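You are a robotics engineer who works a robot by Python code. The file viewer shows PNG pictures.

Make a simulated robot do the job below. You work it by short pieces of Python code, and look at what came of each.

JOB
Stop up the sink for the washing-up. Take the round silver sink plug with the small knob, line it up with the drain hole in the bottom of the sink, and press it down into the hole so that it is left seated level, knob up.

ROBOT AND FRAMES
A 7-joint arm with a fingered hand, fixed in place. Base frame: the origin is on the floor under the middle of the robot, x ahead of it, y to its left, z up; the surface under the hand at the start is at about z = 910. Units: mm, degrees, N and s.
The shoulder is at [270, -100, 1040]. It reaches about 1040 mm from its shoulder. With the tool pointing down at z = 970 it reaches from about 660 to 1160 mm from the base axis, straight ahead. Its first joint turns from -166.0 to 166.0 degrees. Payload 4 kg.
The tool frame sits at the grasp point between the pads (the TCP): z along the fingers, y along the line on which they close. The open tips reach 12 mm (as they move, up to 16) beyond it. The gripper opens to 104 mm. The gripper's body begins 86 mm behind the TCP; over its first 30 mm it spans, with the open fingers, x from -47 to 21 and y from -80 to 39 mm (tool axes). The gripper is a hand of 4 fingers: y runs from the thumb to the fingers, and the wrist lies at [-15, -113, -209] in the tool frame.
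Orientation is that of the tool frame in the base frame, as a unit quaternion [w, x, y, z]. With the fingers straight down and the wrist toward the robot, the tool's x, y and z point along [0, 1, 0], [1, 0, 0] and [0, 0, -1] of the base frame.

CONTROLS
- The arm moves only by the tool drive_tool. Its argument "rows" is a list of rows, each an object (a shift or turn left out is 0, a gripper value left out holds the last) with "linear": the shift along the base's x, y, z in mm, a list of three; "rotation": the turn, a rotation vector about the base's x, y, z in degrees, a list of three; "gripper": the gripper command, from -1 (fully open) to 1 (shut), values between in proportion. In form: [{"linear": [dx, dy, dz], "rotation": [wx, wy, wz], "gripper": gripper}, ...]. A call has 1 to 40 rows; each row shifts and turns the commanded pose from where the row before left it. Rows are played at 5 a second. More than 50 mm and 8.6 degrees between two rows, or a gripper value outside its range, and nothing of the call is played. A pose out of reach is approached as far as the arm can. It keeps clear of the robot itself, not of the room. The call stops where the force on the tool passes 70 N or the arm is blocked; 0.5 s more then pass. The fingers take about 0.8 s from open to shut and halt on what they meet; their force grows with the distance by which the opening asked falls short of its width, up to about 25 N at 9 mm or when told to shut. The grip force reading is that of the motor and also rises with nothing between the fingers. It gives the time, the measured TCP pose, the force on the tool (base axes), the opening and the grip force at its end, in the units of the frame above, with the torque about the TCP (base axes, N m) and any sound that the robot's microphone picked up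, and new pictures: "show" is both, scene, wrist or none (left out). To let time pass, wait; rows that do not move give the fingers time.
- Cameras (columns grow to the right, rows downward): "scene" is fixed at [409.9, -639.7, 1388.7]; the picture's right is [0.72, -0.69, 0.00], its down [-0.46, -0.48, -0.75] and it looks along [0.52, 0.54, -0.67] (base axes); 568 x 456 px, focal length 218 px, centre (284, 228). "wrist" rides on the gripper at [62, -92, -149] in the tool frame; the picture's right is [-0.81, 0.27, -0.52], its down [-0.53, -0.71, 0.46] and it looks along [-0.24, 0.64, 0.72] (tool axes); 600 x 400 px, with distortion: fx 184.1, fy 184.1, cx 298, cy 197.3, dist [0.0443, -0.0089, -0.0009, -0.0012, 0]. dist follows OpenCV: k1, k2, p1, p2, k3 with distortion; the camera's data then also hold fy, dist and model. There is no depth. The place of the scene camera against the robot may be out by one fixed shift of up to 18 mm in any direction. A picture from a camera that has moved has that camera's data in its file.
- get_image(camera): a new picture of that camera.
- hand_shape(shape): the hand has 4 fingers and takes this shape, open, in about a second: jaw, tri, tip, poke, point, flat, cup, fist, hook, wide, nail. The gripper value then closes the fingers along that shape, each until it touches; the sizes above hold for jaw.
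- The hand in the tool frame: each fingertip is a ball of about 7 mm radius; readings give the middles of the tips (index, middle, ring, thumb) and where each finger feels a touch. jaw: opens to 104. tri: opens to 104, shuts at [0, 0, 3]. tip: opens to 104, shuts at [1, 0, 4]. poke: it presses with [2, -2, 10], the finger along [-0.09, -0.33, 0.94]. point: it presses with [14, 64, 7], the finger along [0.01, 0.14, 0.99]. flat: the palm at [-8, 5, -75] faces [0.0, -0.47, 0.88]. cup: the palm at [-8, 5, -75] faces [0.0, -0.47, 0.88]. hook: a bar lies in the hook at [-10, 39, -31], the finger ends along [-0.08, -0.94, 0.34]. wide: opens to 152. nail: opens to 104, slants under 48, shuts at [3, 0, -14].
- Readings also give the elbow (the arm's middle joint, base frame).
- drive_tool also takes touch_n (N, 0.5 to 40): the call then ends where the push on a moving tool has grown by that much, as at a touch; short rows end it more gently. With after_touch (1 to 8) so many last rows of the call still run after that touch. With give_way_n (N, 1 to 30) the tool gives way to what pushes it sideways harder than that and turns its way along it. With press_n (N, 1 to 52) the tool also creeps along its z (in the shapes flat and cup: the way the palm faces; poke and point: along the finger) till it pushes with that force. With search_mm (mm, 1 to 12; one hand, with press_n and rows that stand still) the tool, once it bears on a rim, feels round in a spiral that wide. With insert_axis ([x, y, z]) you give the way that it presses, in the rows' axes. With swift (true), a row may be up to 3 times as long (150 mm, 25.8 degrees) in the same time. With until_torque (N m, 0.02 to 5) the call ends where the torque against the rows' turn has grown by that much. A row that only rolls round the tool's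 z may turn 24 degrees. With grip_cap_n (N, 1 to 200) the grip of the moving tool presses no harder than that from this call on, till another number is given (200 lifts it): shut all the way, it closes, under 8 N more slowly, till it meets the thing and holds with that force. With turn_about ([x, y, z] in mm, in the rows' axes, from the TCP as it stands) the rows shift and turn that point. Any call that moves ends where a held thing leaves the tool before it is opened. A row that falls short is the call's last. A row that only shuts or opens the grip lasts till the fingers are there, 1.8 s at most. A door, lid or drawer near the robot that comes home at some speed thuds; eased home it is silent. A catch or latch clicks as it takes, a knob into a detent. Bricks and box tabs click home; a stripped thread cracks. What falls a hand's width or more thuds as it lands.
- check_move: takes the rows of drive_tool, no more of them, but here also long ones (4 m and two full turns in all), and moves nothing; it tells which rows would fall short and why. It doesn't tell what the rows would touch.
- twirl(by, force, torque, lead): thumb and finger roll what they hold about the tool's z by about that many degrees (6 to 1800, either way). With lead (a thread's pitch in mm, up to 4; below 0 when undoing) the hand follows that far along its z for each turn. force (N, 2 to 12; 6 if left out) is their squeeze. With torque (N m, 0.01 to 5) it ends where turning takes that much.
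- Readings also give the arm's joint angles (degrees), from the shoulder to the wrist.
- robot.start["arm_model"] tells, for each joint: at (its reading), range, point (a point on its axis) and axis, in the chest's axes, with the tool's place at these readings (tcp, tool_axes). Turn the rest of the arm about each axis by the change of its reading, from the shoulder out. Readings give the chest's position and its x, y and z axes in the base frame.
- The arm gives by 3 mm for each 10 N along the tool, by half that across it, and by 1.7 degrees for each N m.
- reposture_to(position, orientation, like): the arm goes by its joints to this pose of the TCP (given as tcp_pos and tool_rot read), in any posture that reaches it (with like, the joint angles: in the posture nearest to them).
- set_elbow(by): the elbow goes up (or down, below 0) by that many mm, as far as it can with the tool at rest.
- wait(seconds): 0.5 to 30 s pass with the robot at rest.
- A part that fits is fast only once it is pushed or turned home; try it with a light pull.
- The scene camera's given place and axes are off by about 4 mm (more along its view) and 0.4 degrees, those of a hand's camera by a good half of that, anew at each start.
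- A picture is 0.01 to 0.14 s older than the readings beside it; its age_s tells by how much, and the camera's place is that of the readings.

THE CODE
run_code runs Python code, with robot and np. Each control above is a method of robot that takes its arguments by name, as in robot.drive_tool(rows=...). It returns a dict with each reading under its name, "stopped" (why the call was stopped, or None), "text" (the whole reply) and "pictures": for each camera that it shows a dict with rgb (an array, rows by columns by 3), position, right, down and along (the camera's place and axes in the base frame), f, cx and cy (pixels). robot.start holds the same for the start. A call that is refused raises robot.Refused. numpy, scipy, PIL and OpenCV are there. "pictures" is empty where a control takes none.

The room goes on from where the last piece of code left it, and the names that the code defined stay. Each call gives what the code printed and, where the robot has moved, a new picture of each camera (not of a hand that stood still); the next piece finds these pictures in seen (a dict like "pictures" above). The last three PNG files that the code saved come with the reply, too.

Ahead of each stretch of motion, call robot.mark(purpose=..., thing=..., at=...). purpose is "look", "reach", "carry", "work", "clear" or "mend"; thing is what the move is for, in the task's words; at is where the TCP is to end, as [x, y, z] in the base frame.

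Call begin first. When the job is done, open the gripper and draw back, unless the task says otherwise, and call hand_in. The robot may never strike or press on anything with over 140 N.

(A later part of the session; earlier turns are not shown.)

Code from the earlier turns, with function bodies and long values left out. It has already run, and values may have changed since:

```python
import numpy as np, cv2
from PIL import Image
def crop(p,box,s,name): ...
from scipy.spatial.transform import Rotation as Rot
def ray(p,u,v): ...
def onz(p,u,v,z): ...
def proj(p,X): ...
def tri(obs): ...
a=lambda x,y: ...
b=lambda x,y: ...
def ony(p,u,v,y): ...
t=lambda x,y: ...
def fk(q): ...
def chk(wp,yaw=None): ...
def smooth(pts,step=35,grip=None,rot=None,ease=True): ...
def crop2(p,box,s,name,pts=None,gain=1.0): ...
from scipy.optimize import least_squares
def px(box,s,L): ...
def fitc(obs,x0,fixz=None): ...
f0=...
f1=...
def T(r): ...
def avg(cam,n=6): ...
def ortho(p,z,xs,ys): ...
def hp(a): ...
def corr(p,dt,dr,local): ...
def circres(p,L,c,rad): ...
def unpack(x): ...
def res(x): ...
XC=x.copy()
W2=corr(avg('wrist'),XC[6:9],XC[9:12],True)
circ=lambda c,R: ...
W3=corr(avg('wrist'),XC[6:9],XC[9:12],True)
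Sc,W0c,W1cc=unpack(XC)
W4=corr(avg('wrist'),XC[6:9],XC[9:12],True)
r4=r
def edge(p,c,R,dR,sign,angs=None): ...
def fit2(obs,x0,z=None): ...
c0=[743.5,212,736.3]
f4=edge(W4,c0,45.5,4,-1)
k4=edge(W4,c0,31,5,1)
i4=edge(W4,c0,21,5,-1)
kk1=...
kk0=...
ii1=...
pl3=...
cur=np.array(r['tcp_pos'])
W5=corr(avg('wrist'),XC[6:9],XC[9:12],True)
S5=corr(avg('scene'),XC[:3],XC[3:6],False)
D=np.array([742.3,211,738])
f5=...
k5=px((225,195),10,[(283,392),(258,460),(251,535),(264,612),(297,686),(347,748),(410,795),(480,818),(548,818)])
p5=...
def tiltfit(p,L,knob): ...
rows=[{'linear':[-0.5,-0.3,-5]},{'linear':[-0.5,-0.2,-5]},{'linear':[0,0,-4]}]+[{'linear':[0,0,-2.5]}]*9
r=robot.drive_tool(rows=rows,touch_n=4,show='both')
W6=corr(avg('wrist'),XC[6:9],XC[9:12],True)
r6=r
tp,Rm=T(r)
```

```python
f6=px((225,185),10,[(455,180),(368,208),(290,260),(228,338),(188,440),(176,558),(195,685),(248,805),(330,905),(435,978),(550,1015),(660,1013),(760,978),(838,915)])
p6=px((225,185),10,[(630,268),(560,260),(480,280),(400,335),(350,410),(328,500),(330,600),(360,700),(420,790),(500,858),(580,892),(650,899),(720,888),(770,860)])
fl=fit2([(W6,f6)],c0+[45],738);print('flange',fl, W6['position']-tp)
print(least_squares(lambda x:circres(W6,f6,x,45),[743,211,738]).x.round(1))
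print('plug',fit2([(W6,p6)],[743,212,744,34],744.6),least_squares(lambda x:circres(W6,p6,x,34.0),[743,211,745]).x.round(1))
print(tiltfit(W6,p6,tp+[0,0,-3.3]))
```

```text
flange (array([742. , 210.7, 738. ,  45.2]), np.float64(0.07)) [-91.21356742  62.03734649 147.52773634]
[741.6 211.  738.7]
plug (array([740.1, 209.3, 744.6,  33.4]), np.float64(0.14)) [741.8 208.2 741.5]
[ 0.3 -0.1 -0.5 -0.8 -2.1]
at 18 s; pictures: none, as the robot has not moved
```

```python
rows=[{'linear':[0.4,0.7,0]},{'linear':[0.4,0.7,0]}]+[{'linear':[0,0,0]}]*6
r=robot.drive_tool(rows=rows,press_n=12,grip_cap_n=20,show='both');print(r['text'])
W7=corr(avg('wrist'),XC[6:9],XC[9:12],True);r7=r
tp,Rm=T(r)
crop2(W7,(225,185,335,290),10,'a.png',proj(W7,np.vstack([circ(D,44.7)])),2)
```

```text
clock: 19.4
tcp_pos: [742.2, 209.1, 762.9]
tool_rot: [-0.001, 0.709, 0.706, 0.001]
ft_force: [-1.5, -3.7, 11.2]
mean force: [-2.17, -3.01, 10.98]
torque: [-0.04, -0.02, -0.02]
finger_gap: 11.4
grip_force: 20.2
shape: tri
fingertips: [[9.3, 10.8, 3.1], [-8.7, 12.8, 2.7], [-25.0, -3.6, -66.0], [-0.5, -14.0, 2.9]]
touch: [[6.0, 7.5, 2.6], [-6.6, 8.3, 3.1], -, [-0.6, -8.9, 3.1]]
joint angles: [-1.0, 57.0, 48.7, 120.5, -117.2, 58.5, 130.9]
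elbow: [637.4, -63.9, 1247.3]
joints allow a turn about the tool's z of: [180.0, -280.0]
chest position: [272.0, -0.7, 1038.4]
chest axes: [[1.0, 0.0, -0.0015], [0.0, 1.0, 0.0006], [0.0015, -0.0006, 1.0]]
at 19 s; pictures: scene, wrist, a.png
```

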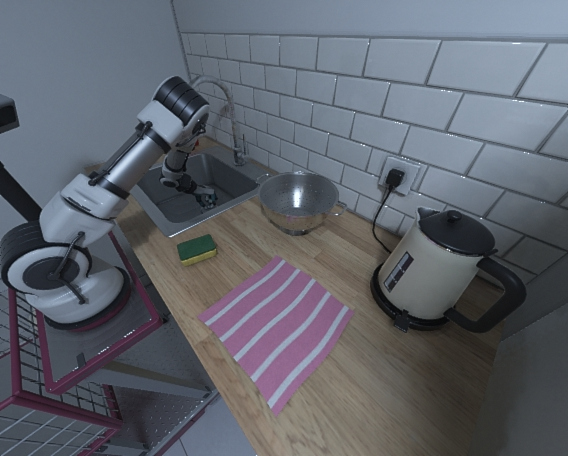

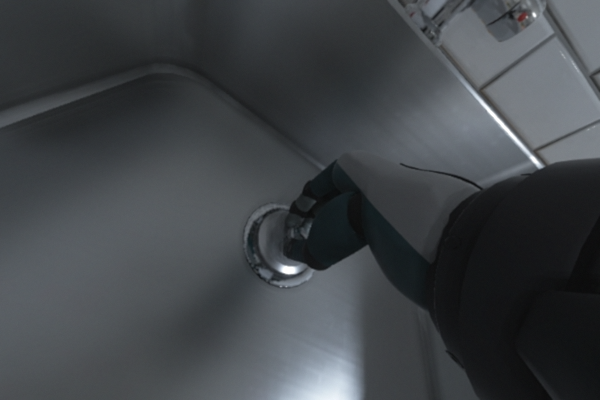

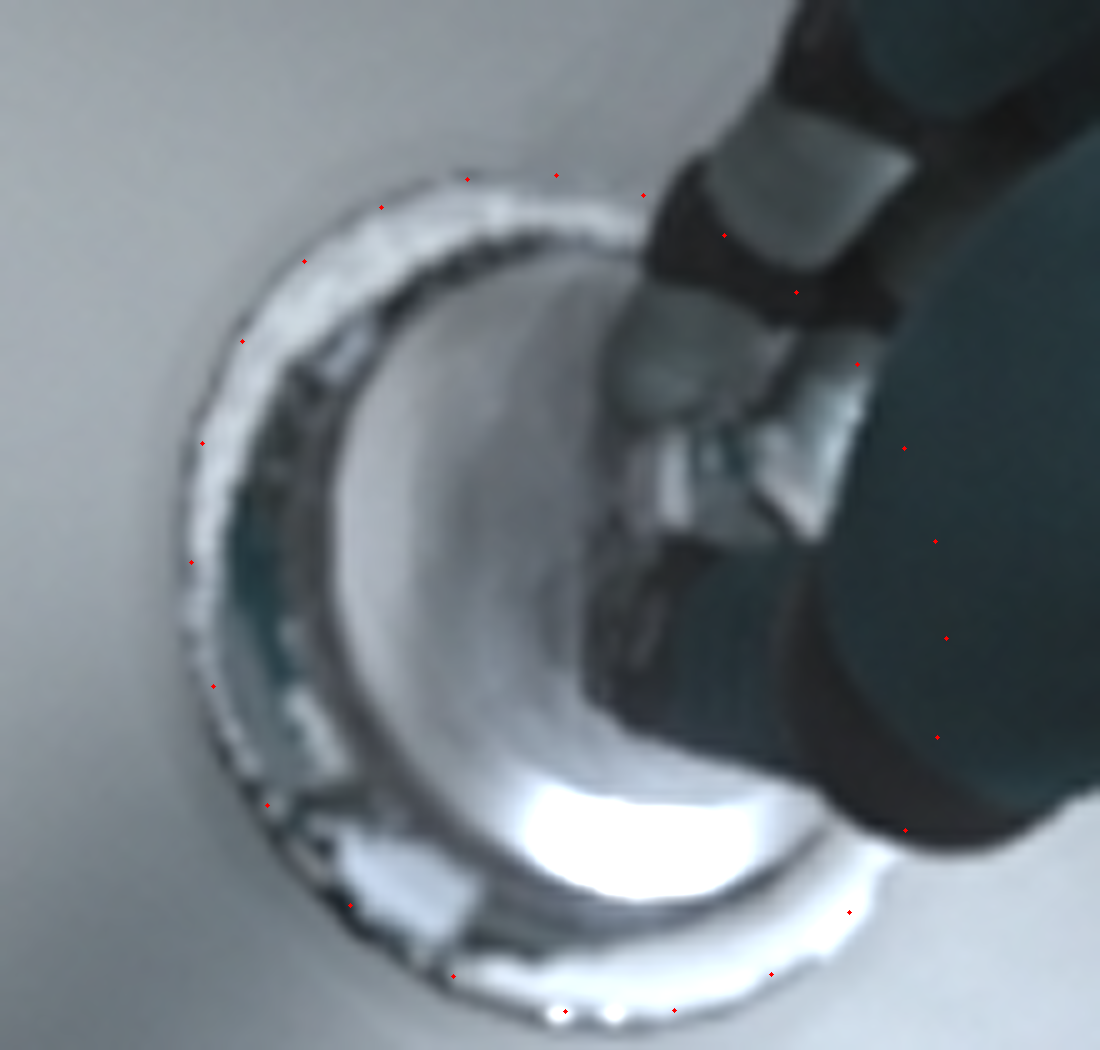

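```python
def orth(p,c,half=55,s=5,gain=2):
    xs=np.arange(-half,half,1/s);Y,X=np.meshgrid(-xs,-xs)
    uv=proj(p,np.stack([X.ravel()+c[0],Y.ravel()+c[1],np.full(X.size,c[2])],1)).astype(np.float32)
    im=cv2.remap(np.asarray(p['rgb'],np.float32)*gain,uv[:,0].reshape(X.shape),uv[:,1].reshape(X.shape),cv2.INTER_CUBIC).clip(0,255).astype(np.uint8)
    for R in (45,31,20.6): cv2.circle(im,(half*s,half*s),int(R*s),(255,0,0),1)
    return im
Dd=[742,211,738.4]
Image.fromarray(np.vstack([np.hstack([orth(q,Dd) for q in (W0c,W1cc,W2)]),np.hstack([orth(q,Dd) for q in (W4,W5,W7)])])).save('a.png')
for nm,p,L in [('flange',W1cc,f1),('dark',W1cc,kk1),('inner',W1cc,ii1),('flange0',W0c,f0),('dark0',W0c,kk0),('f4',W4,f4),('k4',W4,k4),('i4',W4,i4)]:
    print(nm,fit2([(p,L)],c0+[30],738.4))
crop2(W1cc,(0,45,75,100),14,'b.png',None,2)
crop2(W4,(183,195,260,267),13,'c.png',None,2)
```

```text
flange (array([741.8, 210.6, 738.4,  46.1]), np.float64(0.34))
dark (array([743.8, 210.6, 738.4,  30.2]), np.float64(0.07))
inner (array([744.7, 212.5, 738.4,  21.3]), np.float64(0.37))
flange0 (array([742.4, 211.3, 738.4,  45.7]), np.float64(0.27))
dark0 (array([744.5, 211.8, 738.4,  30.5]), np.float64(0.28))
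f4 (array([742.2, 211. , 738.4,  44.5]), np.float64(0.26))
k4 (array([741.9, 211. , 738.4,  30.6]), np.float64(0.16))
i4 (array([742.8, 211.1, 738.4,  20.6]), np.float64(0.17))
at 19 s; pictures: a.png, b.png, c.png
```

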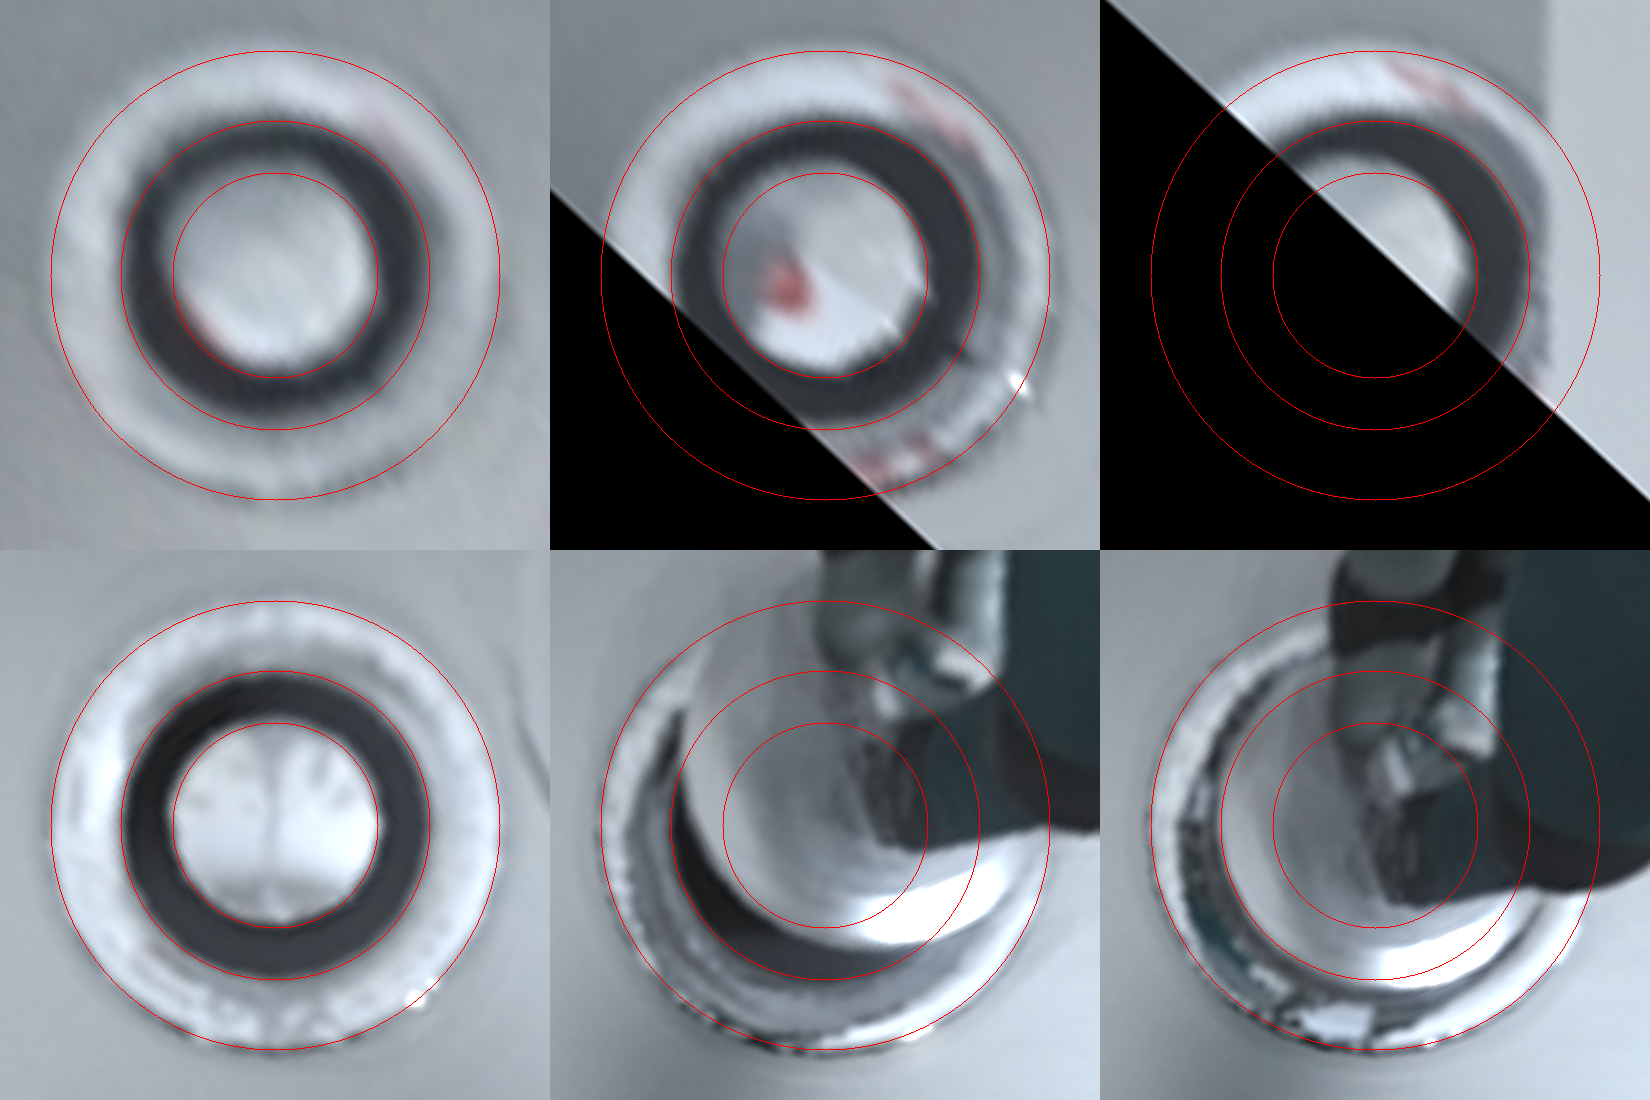

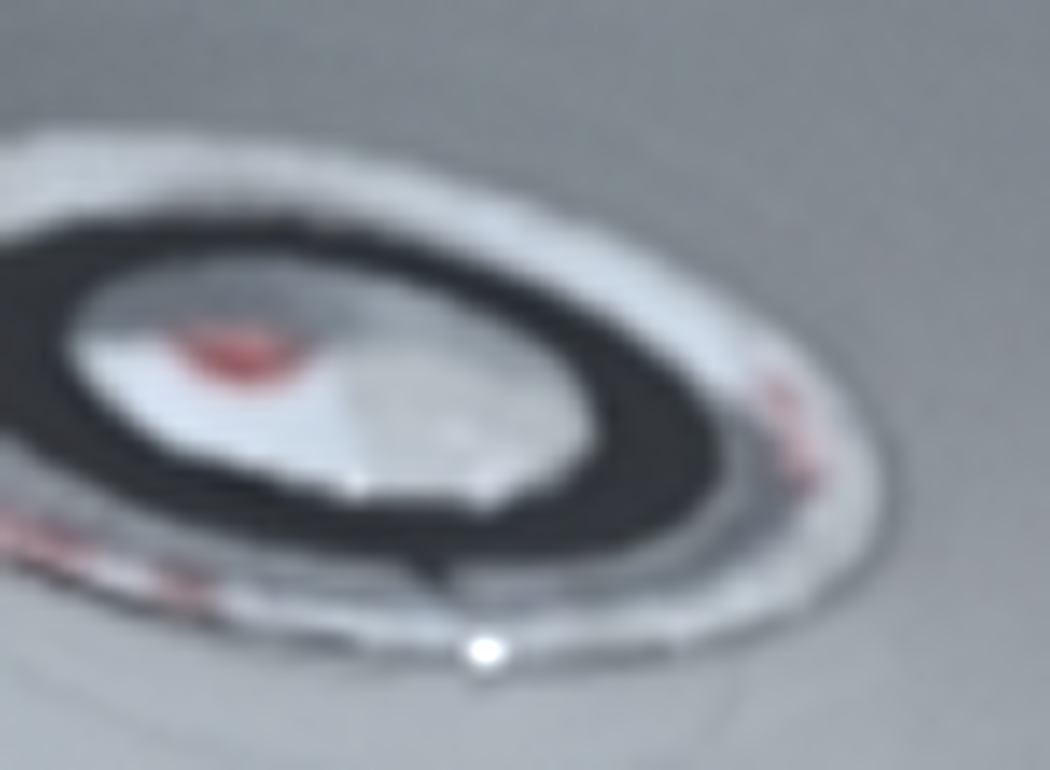

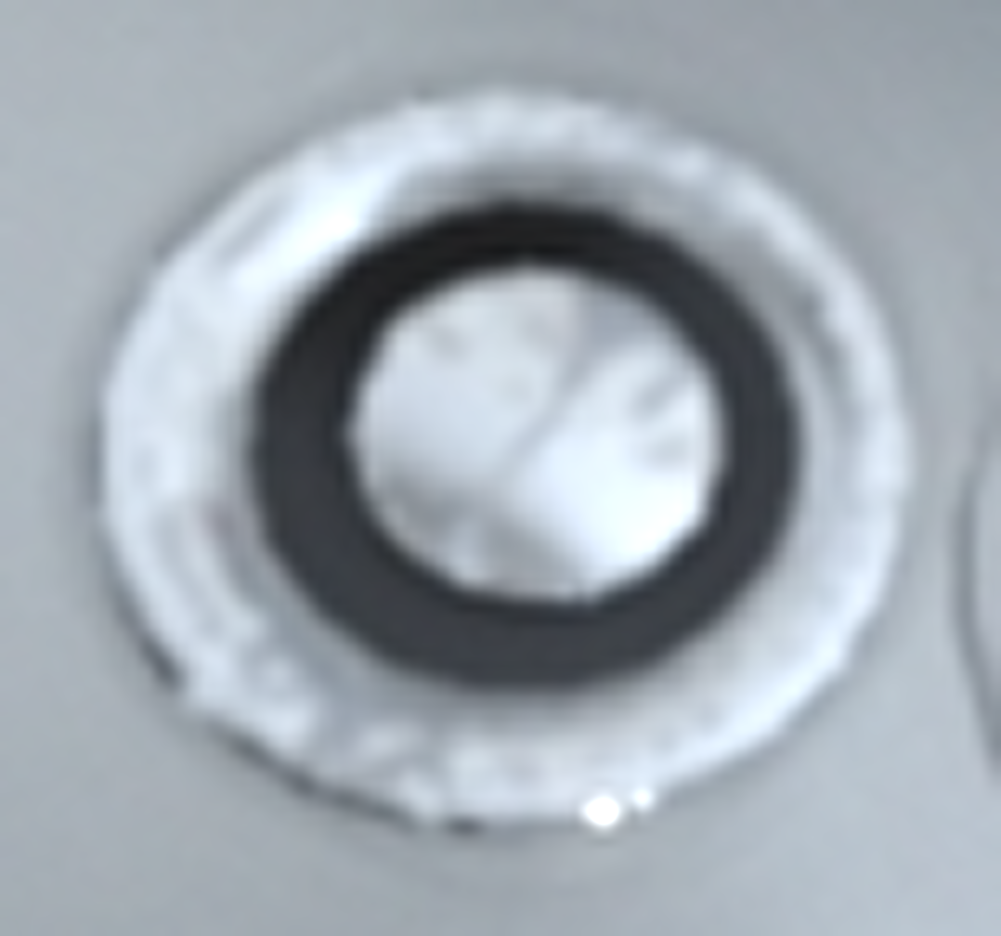

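```python
r=robot.drive_tool(rows=[{'linear':[0,0,0]}]*5,press_n=20,search_mm=4,show='both');print(r['text'])
W8=corr(avg('wrist'),XC[6:9],XC[9:12],True);r8=r
tp,Rm=T(r)
crop2(W8,(225,185,335,290),10,'a.png',None,2)
Image.fromarray(np.hstack([orth(q,Dd) for q in (W6,W7,W8)])).save('b.png')
```

```text
clock: 36.0
tcp_pos: [739.0, 210.3, 763.2]
tool_rot: [-0.001, 0.708, 0.706, 0.0]
ft_force: [-1.5, 0.2, 2.5]
mean force: [-0.23, 0.04, 4.3]
torque: [0.02, -0.02, -0.02]
finger_gap: 11.1
grip_force: 20.4
shape: tri
fingertips: [[9.3, 11.5, 3.7], [-8.4, 11.9, 3.8], [-25.0, -3.6, -66.0], [-0.5, -14.0, 2.9]]
touch: [[7.1, 7.9, 4.3], [-6.7, 8.4, 3.0], -, [0.3, -8.5, 3.4]]
joint angles: [-1.4, 56.6, 48.3, 120.9, -117.1, 58.2, 131.5]
elbow: [640.1, -61.9, 1251.1]
joints allow a turn about the tool's z of: [180.0, -280.0]
the tool went since the first touch: [-3.2, 0.7, 0.2]
chest position: [272.3, -0.4, 1038.2]
chest axes: [[1.0, 0.0, -0.0018], [0.0, 1.0, 0.0003], [0.0018, -0.0003, 1.0]]
at 36 s; pictures: scene, wrist, a.png, b.png
```

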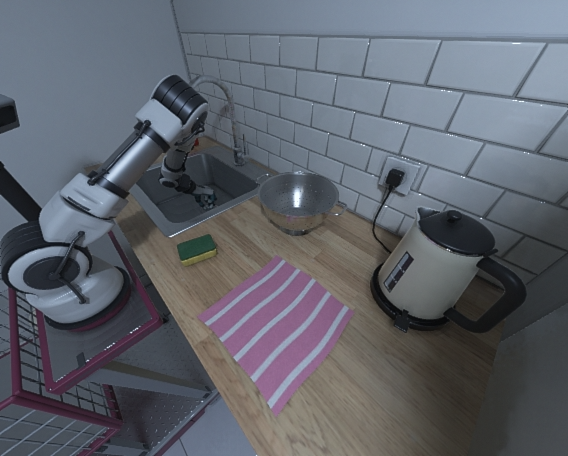

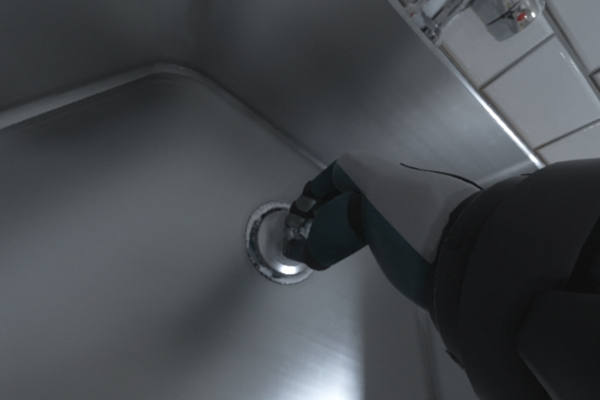

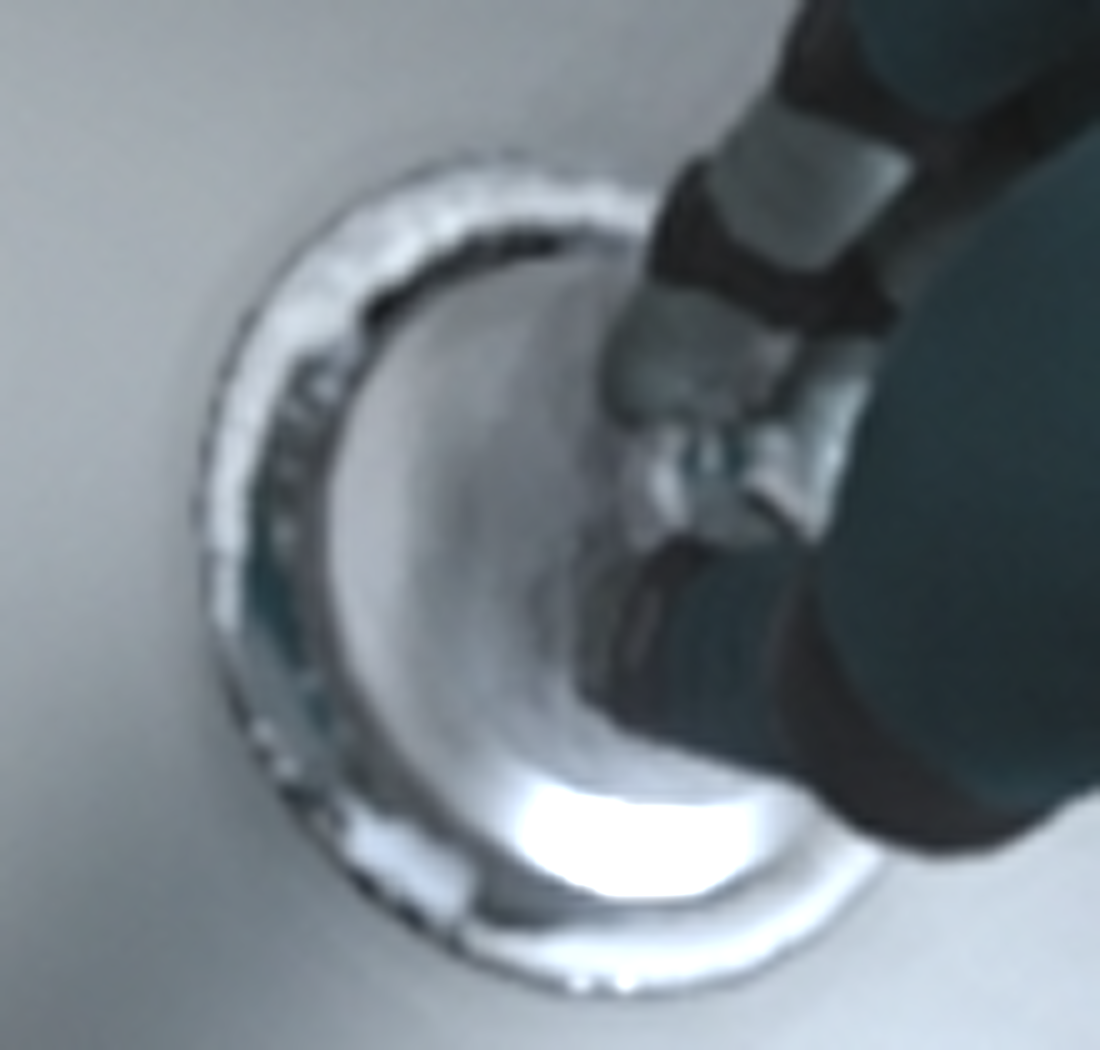

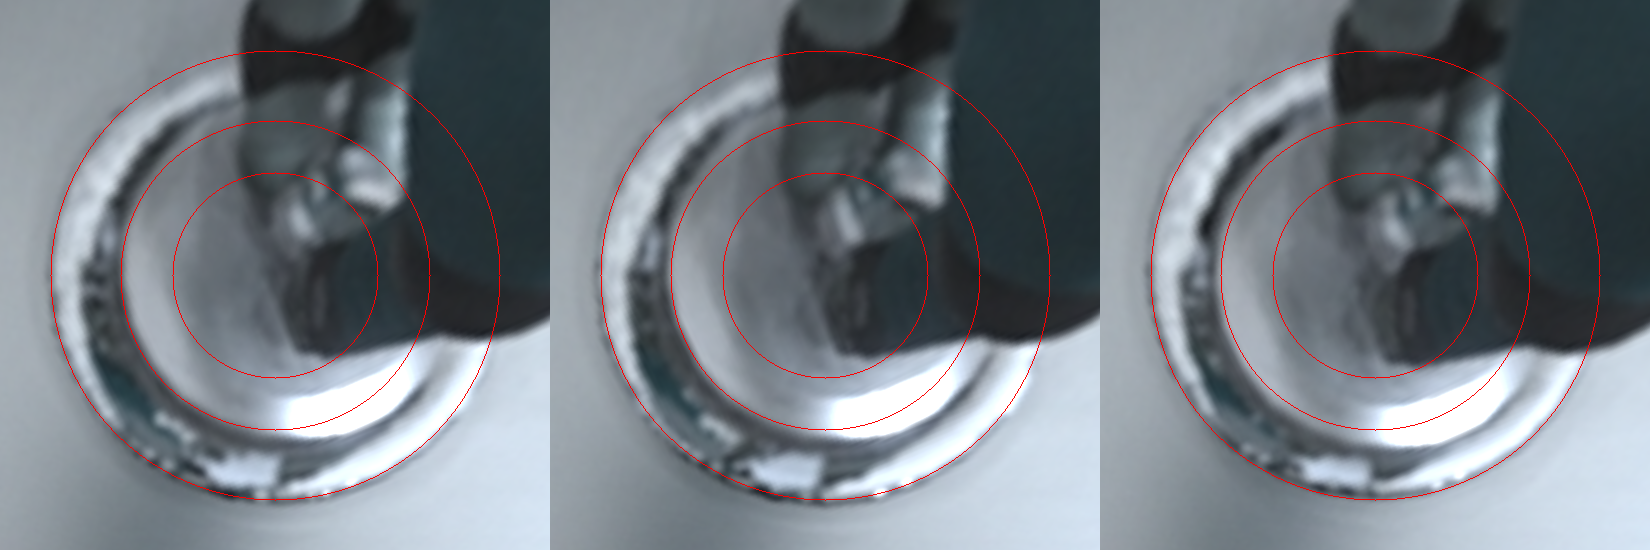

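```python
def ang(a0,a1,n=24): return np.radians(np.linspace(a0,a1,n))
for nm,p,rr in [('6',W6,r6),('7',W7,r7),('8',W8,r8)]:
    tp=np.array(rr['tcp_pos'])
    fe=edge(p,[742,211,738.4],45,3,-1,np.r_[ang(25,95,12),ang(185,240,12)])
    fc=least_squares(lambda x:circres(p,fe,np.r_[x,738.4],44.6),[742,211],loss='soft_l1',f_scale=.3).x
    out=[]
    for dz in (17,19,21):
        c=tp+[-0.5,0,-dz];pe=edge(p,c+[0,0,0],34,3,-1,ang(30,225,30))
        s=least_squares(lambda x:circres(p,pe,np.r_[x[:2],c[2]],x[2]),[c[0],c[1],34],loss='soft_l1',f_scale=.3);out.append(s.x.round(1).tolist())
    print(nm,tp,'flange',fc.round(1),'plug',out,(p['position']-tp).round(1))
crop2(W8,(225,185,335,290),10,'a.png',fe+pe,2)
```

```text
6 [742.  209.1 763.6] flange [742.1 210.3] plug [[739.7, 210.1, 32.8], [740.8, 209.3, 33.2], [741.8, 208.6, 33.6]] [-91.2  62.  147.5]
7 [742.2 209.1 762.9] flange [741.8 210.9] plug [[739.8, 210.9, 32.9], [740.9, 210.1, 33.3], [742.1, 209.3, 33.7]] [-91.   63.5 146. ]
8 [739.  210.3 763.2] flange [743.1 210.6] plug [[738.2, 211.2, 33.0], [739.3, 210.4, 33.4], [740.4, 209.7, 33.8]] [-89.8  62.3 147.3]
at 36 s; pictures: a.png
```

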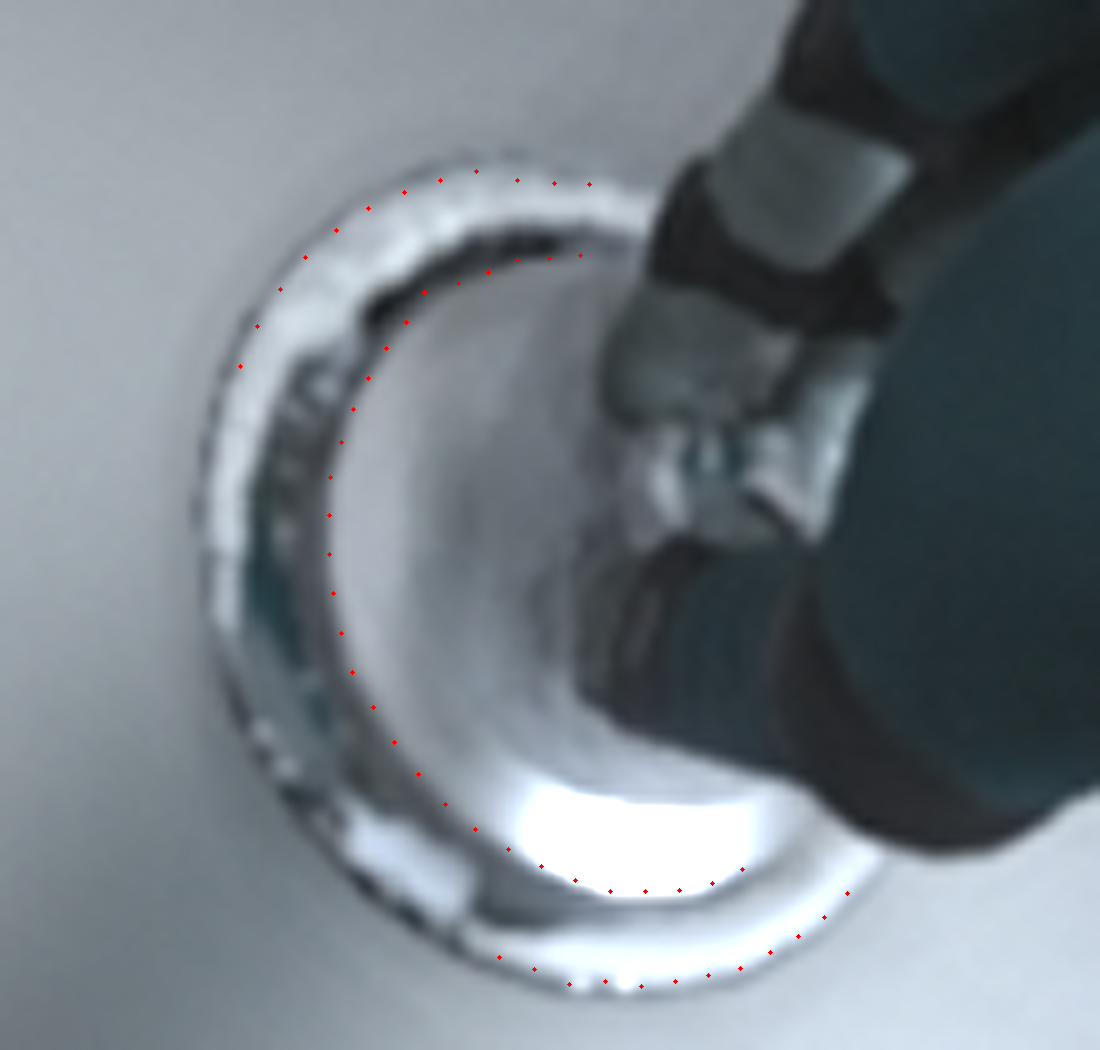

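```python
robot.mark(purpose='work',thing='centre the sink plug and press it into the drain hole',at=[742.4,211,762.5])
r=robot.drive_tool(rows=[{'linear':[0.8,0.2,1.5]},{'linear':[1.6,0.4,0.3]},{'linear':[0.6,0.2,-0.5]}],show='both');print(r['text'])
def meas(rr):
    p=corr(avg('wrist'),XC[6:9],XC[9:12],True);tp=np.array(rr['tcp_pos'])
    fe=edge(p,[742,211,738.4],45,3,-1,np.r_[ang(25,95,12),ang(185,240,12)])
    fc=least_squares(lambda x:circres(p,fe,np.r_[x,738.4],44.6),[742,211],loss='soft_l1',f_scale=.3).x
    out=[]
    for dz in (17,19,21):
        c=tp+[-0.5,0,-dz];pe=edge(p,c,34,3,-1,ang(30,225,30))
        s=least_squares(lambda x:circres(p,pe,np.r_[x[:2],c[2]],x[2]),[c[0],c[1],34],loss='soft_l1',f_scale=.3);out.append(s.x.round(1).tolist())
    print(tp,'flange',fc.round(1),'plug',out,(p['position']-tp).round(1))
    crop2(p,(225,185,335,290),10,'a.png',None,2)
    return p
W9=meas(r)
```

```text
clock: 37.0
tcp_pos: [741.4, 210.9, 762.6]
tool_rot: [-0.002, 0.709, 0.706, 0.0]
ft_force: [-0.3, 0.0, -0.1]
torque: [0.02, 0.0, 0.0]
finger_gap: 10.6
grip_force: 20.2
shape: tri
fingertips: [[9.3, 11.5, 3.7], [-8.4, 11.9, 3.8], [-25.0, -3.6, -66.0], [-0.5, -14.0, 2.9]]
touch: [[6.3, 7.8, 4.2], [-6.7, 8.9, 3.9], -, [0.3, -9.4, 3.9]]
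joint angles: [-1.5, 56.6, 48.3, 120.6, -116.9, 58.0, 131.1]
elbow: [640.1, -61.9, 1251.1]
joints allow a turn about the tool's z of: [180.0, -280.0]
chest position: [272.5, -0.4, 1038.2]
chest axes: [[1.0, 0.0, -0.0019], [0.0, 1.0, 0.0003], [0.0019, -0.0003, 1.0]]
[741.4 210.9 762.6] flange [742.2 211. ] plug [[739.4, 212.6, 33.1], [740.6, 211.8, 33.5], [741.7, 211.1, 33.9]] [-91.1  63.4 148.2]
at 37 s; pictures: scene, wrist, a.png
```

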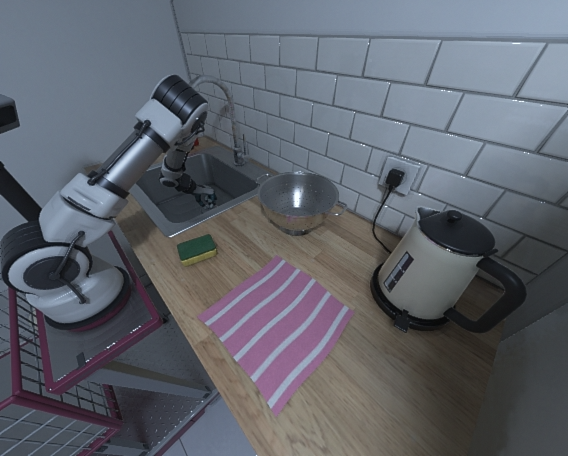

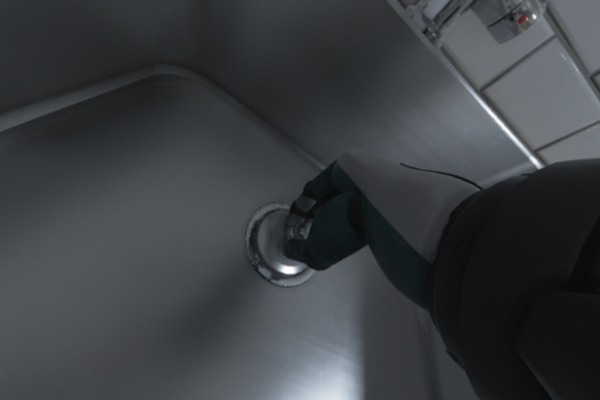

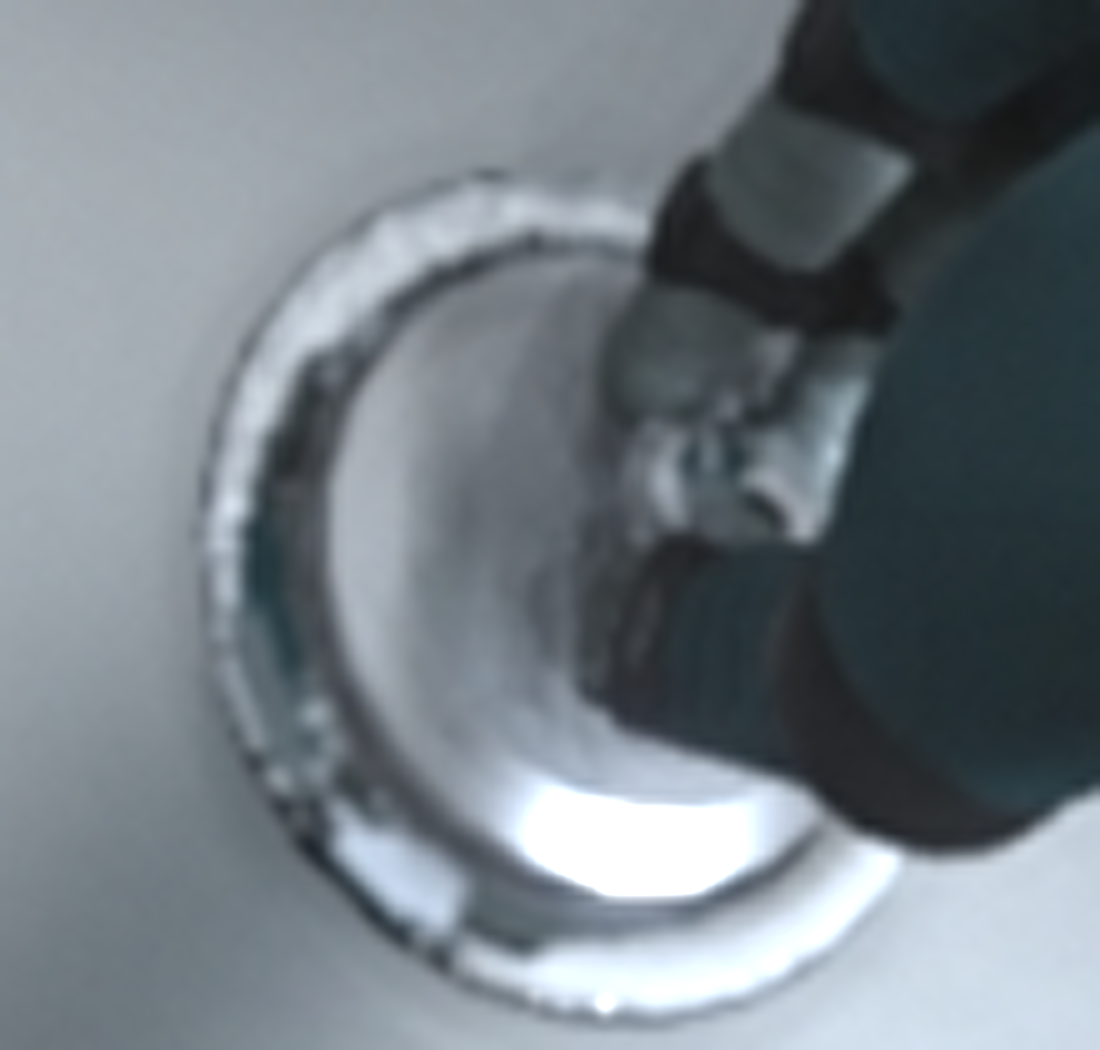

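```python
r=robot.drive_tool(rows=[{'linear':[0.8,-0.3,0]}]+[{'linear':[0,0,0]}]*10,press_n=26,grip_cap_n=25,show='both');print(r['text'])
W10=meas(r)
```

```text
clock: 39.4
tcp_pos: [741.5, 210.1, 756.9]
tool_rot: [-0.003, 0.71, 0.704, 0.002]
ft_force: [-3.0, -3.7, 25.2]
mean force: [-3.3, -3.76, 22.29]
torque: [0.07, 0.11, -0.06]
finger_gap: 10.7
grip_force: 24.9
shape: tri
fingertips: [[8.7, 9.5, 2.8], [-8.2, 10.8, 3.4], [-25.0, -3.6, -66.0], [0.2, -11.4, 2.0]]
touch: [[6.6, 9.8, 5.4], [-8.8, 9.0, 2.7], -, [0.9, -12.2, 5.0]]
joint angles: [-1.6, 57.4, 47.9, 120.2, -117.7, 58.1, 131.7]
elbow: [641.8, -57.3, 1244.3]
joints allow a turn about the tool's z of: [180.0, -290.0]
chest position: [271.3, -1.4, 1039.8]
chest axes: [[1.0, 0.0, -0.0011], [0.0, 1.0, 0.0009], [0.0011, -0.0009, 1.0]]
[741.5 210.1 756.9] flange [741.6 212. ] plug [[743.6, 211.2, 34.1], [744.1, 210.6, 34.3], [744.5, 210.1, 34.5]] [-90.5  64.4 148.4]
at 39 s; pictures: scene, wrist, a.png
```

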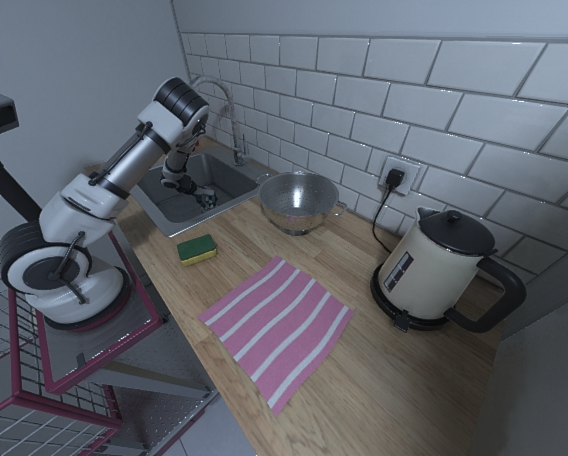

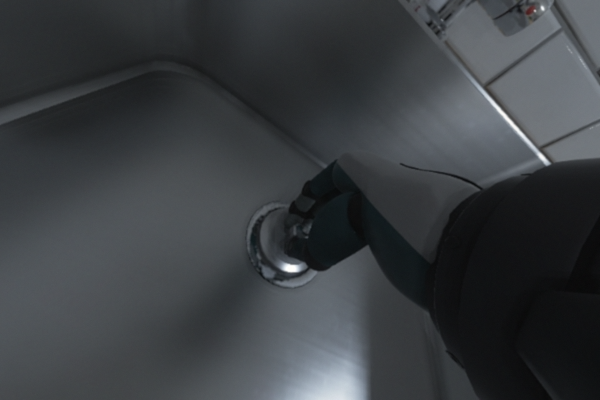

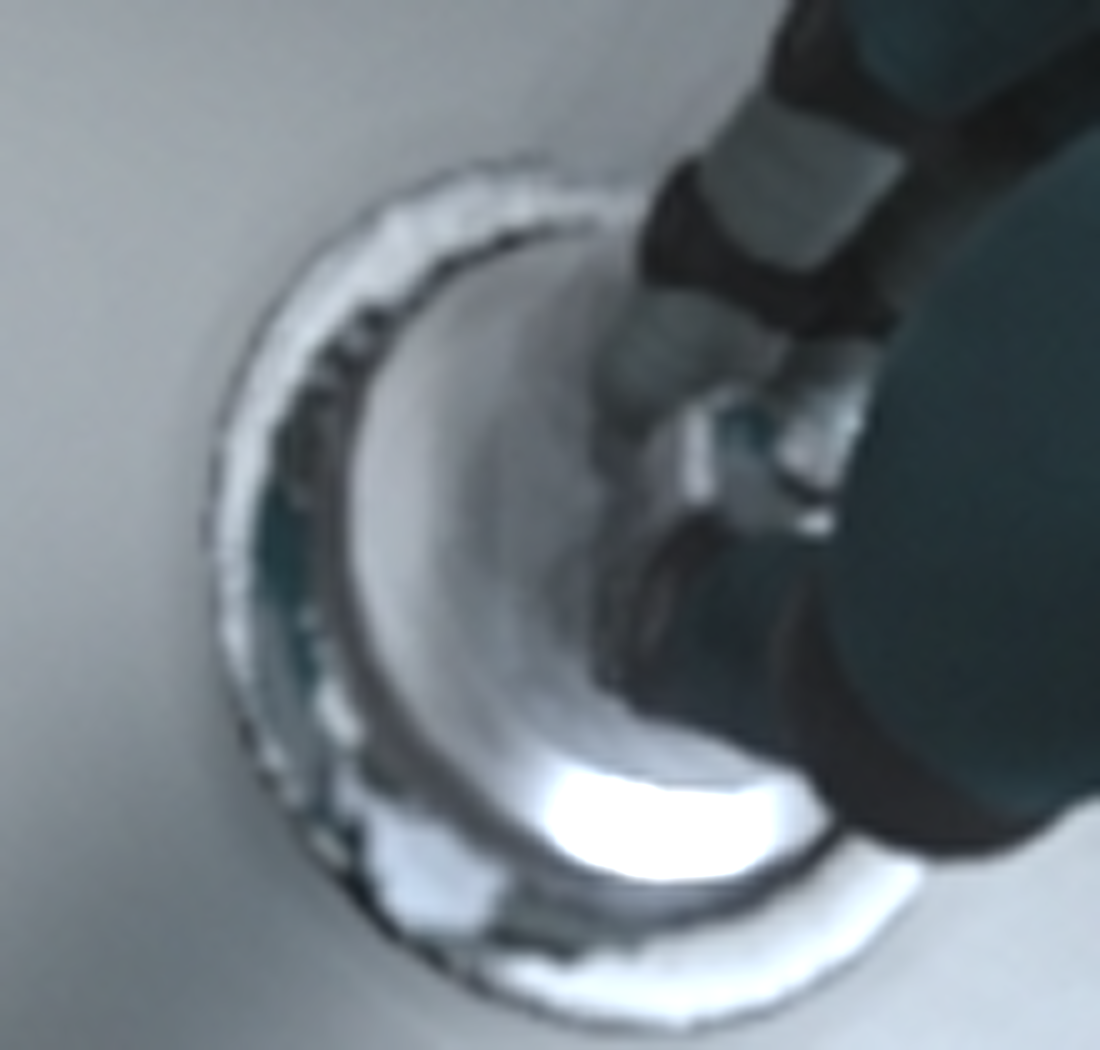

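```python
def meas2(p,c0_,a0=40,a1=235,fa=None):
    fe=edge(p,[742,211,738.4],45,3,-1,np.r_[ang(35,95,14),ang(185,235,14)] if fa is None else fa)
    fc=least_squares(lambda x:circres(p,fe,np.r_[x,738.4],44.6),[742,211],loss='soft_l1',f_scale=.3).x
    pe=edge(p,c0_,33.5,3,-1,ang(a0,a1,36))
    s=least_squares(lambda x:circres(p,pe,np.r_[x[:2],743.8],x[2]),[c0_[0],c0_[1],33.5],loss='soft_l1',f_scale=.3).x
    print('flange',fc.round(1),'plug at z743.8',s.round(2),'offset',(s[:2]-fc).round(1))
    return fe+pe
for p in (W6,W7,W9,W10): e=meas2(p,[742,211,743.8])
crop2(W10,(225,185,335,290),10,'a.png',e,2)
Image.fromarray(np.hstack([orth(q,Dd) for q in (W7,W9,W10)])).save('b.png')
```

```text
flange [742.1 210.4] plug at z743.8 [741.21 209.15  33.35] offset [-0.9 -1.2]
flange [741.8 210.9] plug at z743.8 [740.99 210.08  33.31] offset [-0.8 -0.8]
flange [742.1 211. ] plug at z743.8 [740.47 211.88  33.5 ] offset [-1.7  0.8]
flange [741.6 212. ] plug at z743.8 [741.61 212.84  33.29] offset [-0.   0.9]
at 39 s; pictures: a.png, b.png
```

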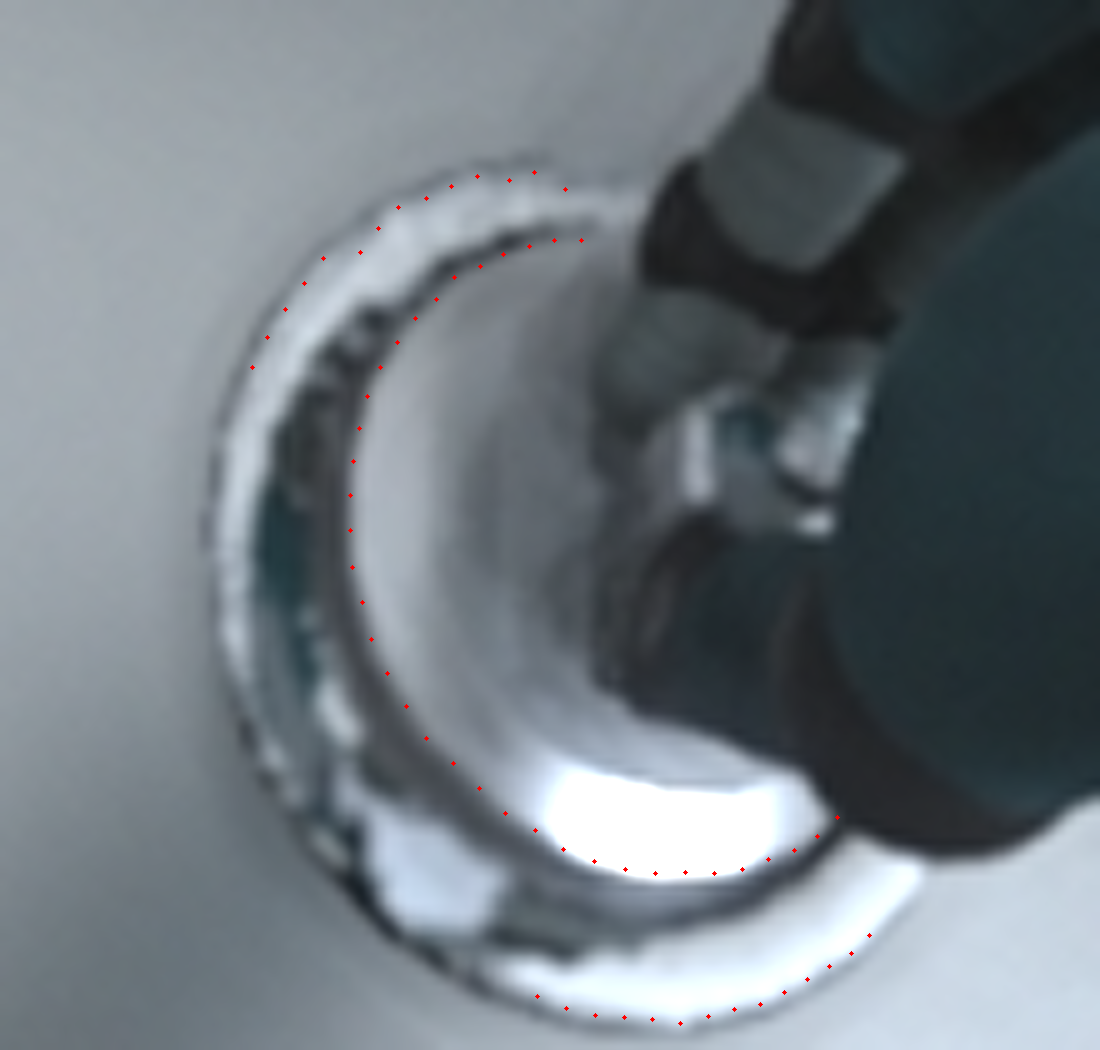

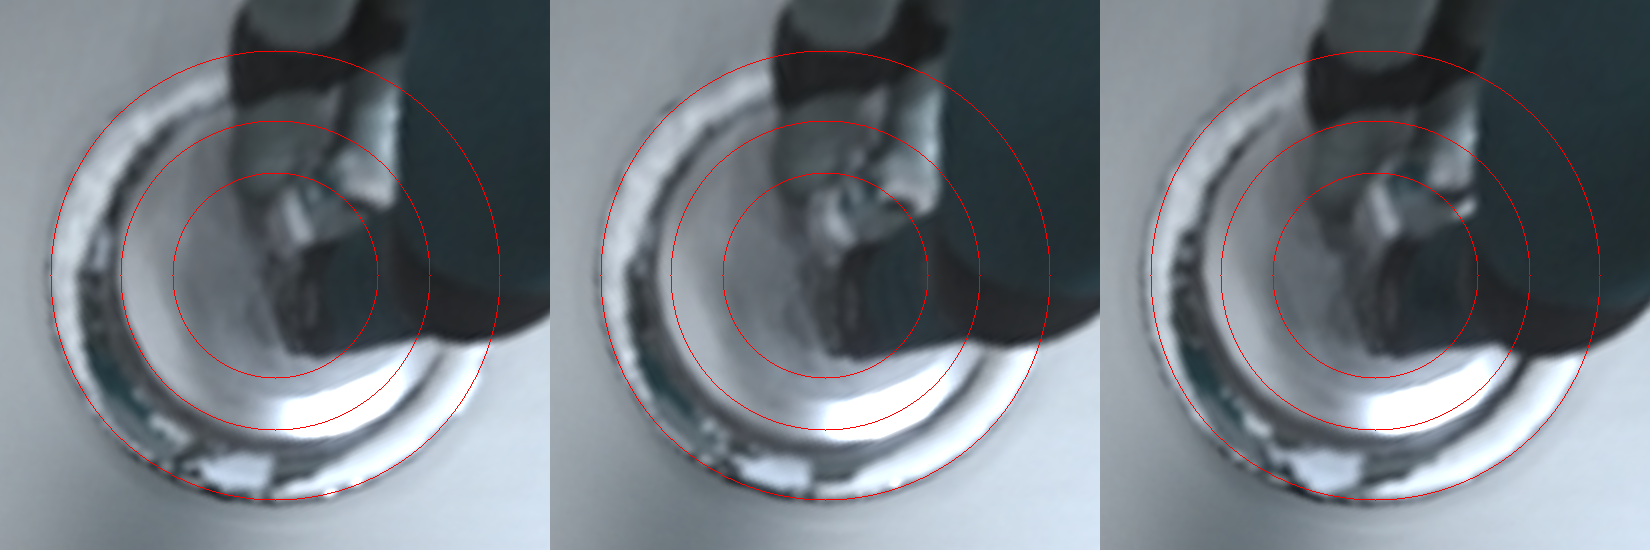

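```python
robot.mark(purpose='clear',thing='sink plug',at=[712,150,885])
r=robot.drive_tool(rows=[{'linear':[-0.3,-0.2,3.5]},{'linear':[-0.2,-0.2,2.5]}]);print(r['text'])
```

```text
clock: 40.0
tcp_pos: [741.6, 209.8, 757.0]
tool_rot: [-0.002, 0.71, 0.704, 0.002]
ft_force: [-0.4, 0.0, 9.6]
torque: [0.06, -0.04, -0.04]
finger_gap: 10.5
grip_force: 24.8
shape: tri
fingertips: [[10.2, 10.1, 2.6], [-8.3, 10.3, 3.6], [-25.0, -3.6, -66.0], [0.2, -11.4, 2.0]]
touch: [[7.4, 10.3, 5.6], [-9.1, 10.3, 3.0], -, [0.5, -10.8, 3.5]]
joint angles: [-1.6, 57.2, 47.9, 120.3, -117.8, 58.1, 131.8]
elbow: [641.9, -57.8, 1246.8]
joints allow a turn about the tool's z of: [180.0, -280.0]
chest position: [271.8, -1.0, 1039.6]
chest axes: [[1.0, 0.0, -0.0015], [0.0, 1.0, 0.0005], [0.0015, -0.0005, 1.0]]
at 40 s; pictures: scene, wrist
```

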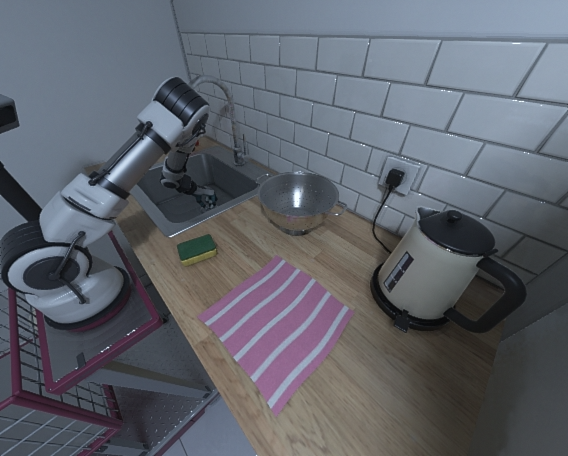

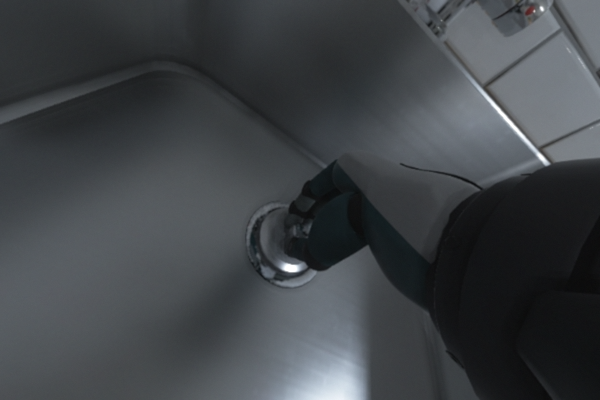

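```python
cur=np.array(r['tcp_pos'])
rows=[{'linear':[0,0,3.2]},{'linear':[0,0,0.5],'gripper':0.72},{'linear':[0,0,1],'gripper':0.55},{'linear':[0,0,1.5],'gripper':0.35},{'linear':[0,0,3],'gripper':0.15}]
r=robot.drive_tool(rows=rows+smooth([cur+[0,0,5],cur+[0,0,35],[730,185,840],[712,150,885]],step=26,grip=(0.1,-1)),show='both');print(r['text'])
W11=corr(avg('wrist'),XC[6:9],XC[9:12],True);S11=corr(avg('scene'),XC[:3],XC[3:6],False)
e=meas2(W11,[742,211,743.8],0,350,ang(0,350,36))
crop2(W11,(183,195,260,270),13,'a.png',None,2)
Image.fromarray(np.hstack([orth(q,Dd) for q in (W4,W11)])).save('b.png')
crop2(S11,(185,185,235,225),18,'c.png',None,2)
```

```text
clock: 43.5
tcp_pos: [711.3, 151.6, 885.0]
tool_rot: [-0.001, 0.708, 0.706, 0.0]
ft_force: [0.4, -0.1, -0.5]
torque: [0.02, -0.01, 0.01]
finger_gap: 102.6
grip_force: 0.1
shape: tri
fingertips: [[8.9, 57.3, 3.1], [-7.9, 58.8, 5.0], [-25.8, -6.8, -55.6], [0.3, -60.6, 1.8]]
joint angles: [11.7, 36.6, 58.2, 131.0, -103.3, 49.7, 122.8]
elbow: [540.7, -123.1, 1368.9]
joints allow a turn about the tool's z of: [190.0, -230.0]
chest position: [272.5, -0.8, 1039.8]
chest axes: [[1.0, 0.0001, -0.0017], [-0.0001, 1.0, 0.0005], [0.0017, -0.0005, 1.0]]
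flange [742.4 210.6] plug at z743.8 [742.59 210.02  33.21] offset [ 0.2 -0.6]
at 43 s; pictures: scene, wrist, a.png, b.png, c.png
```

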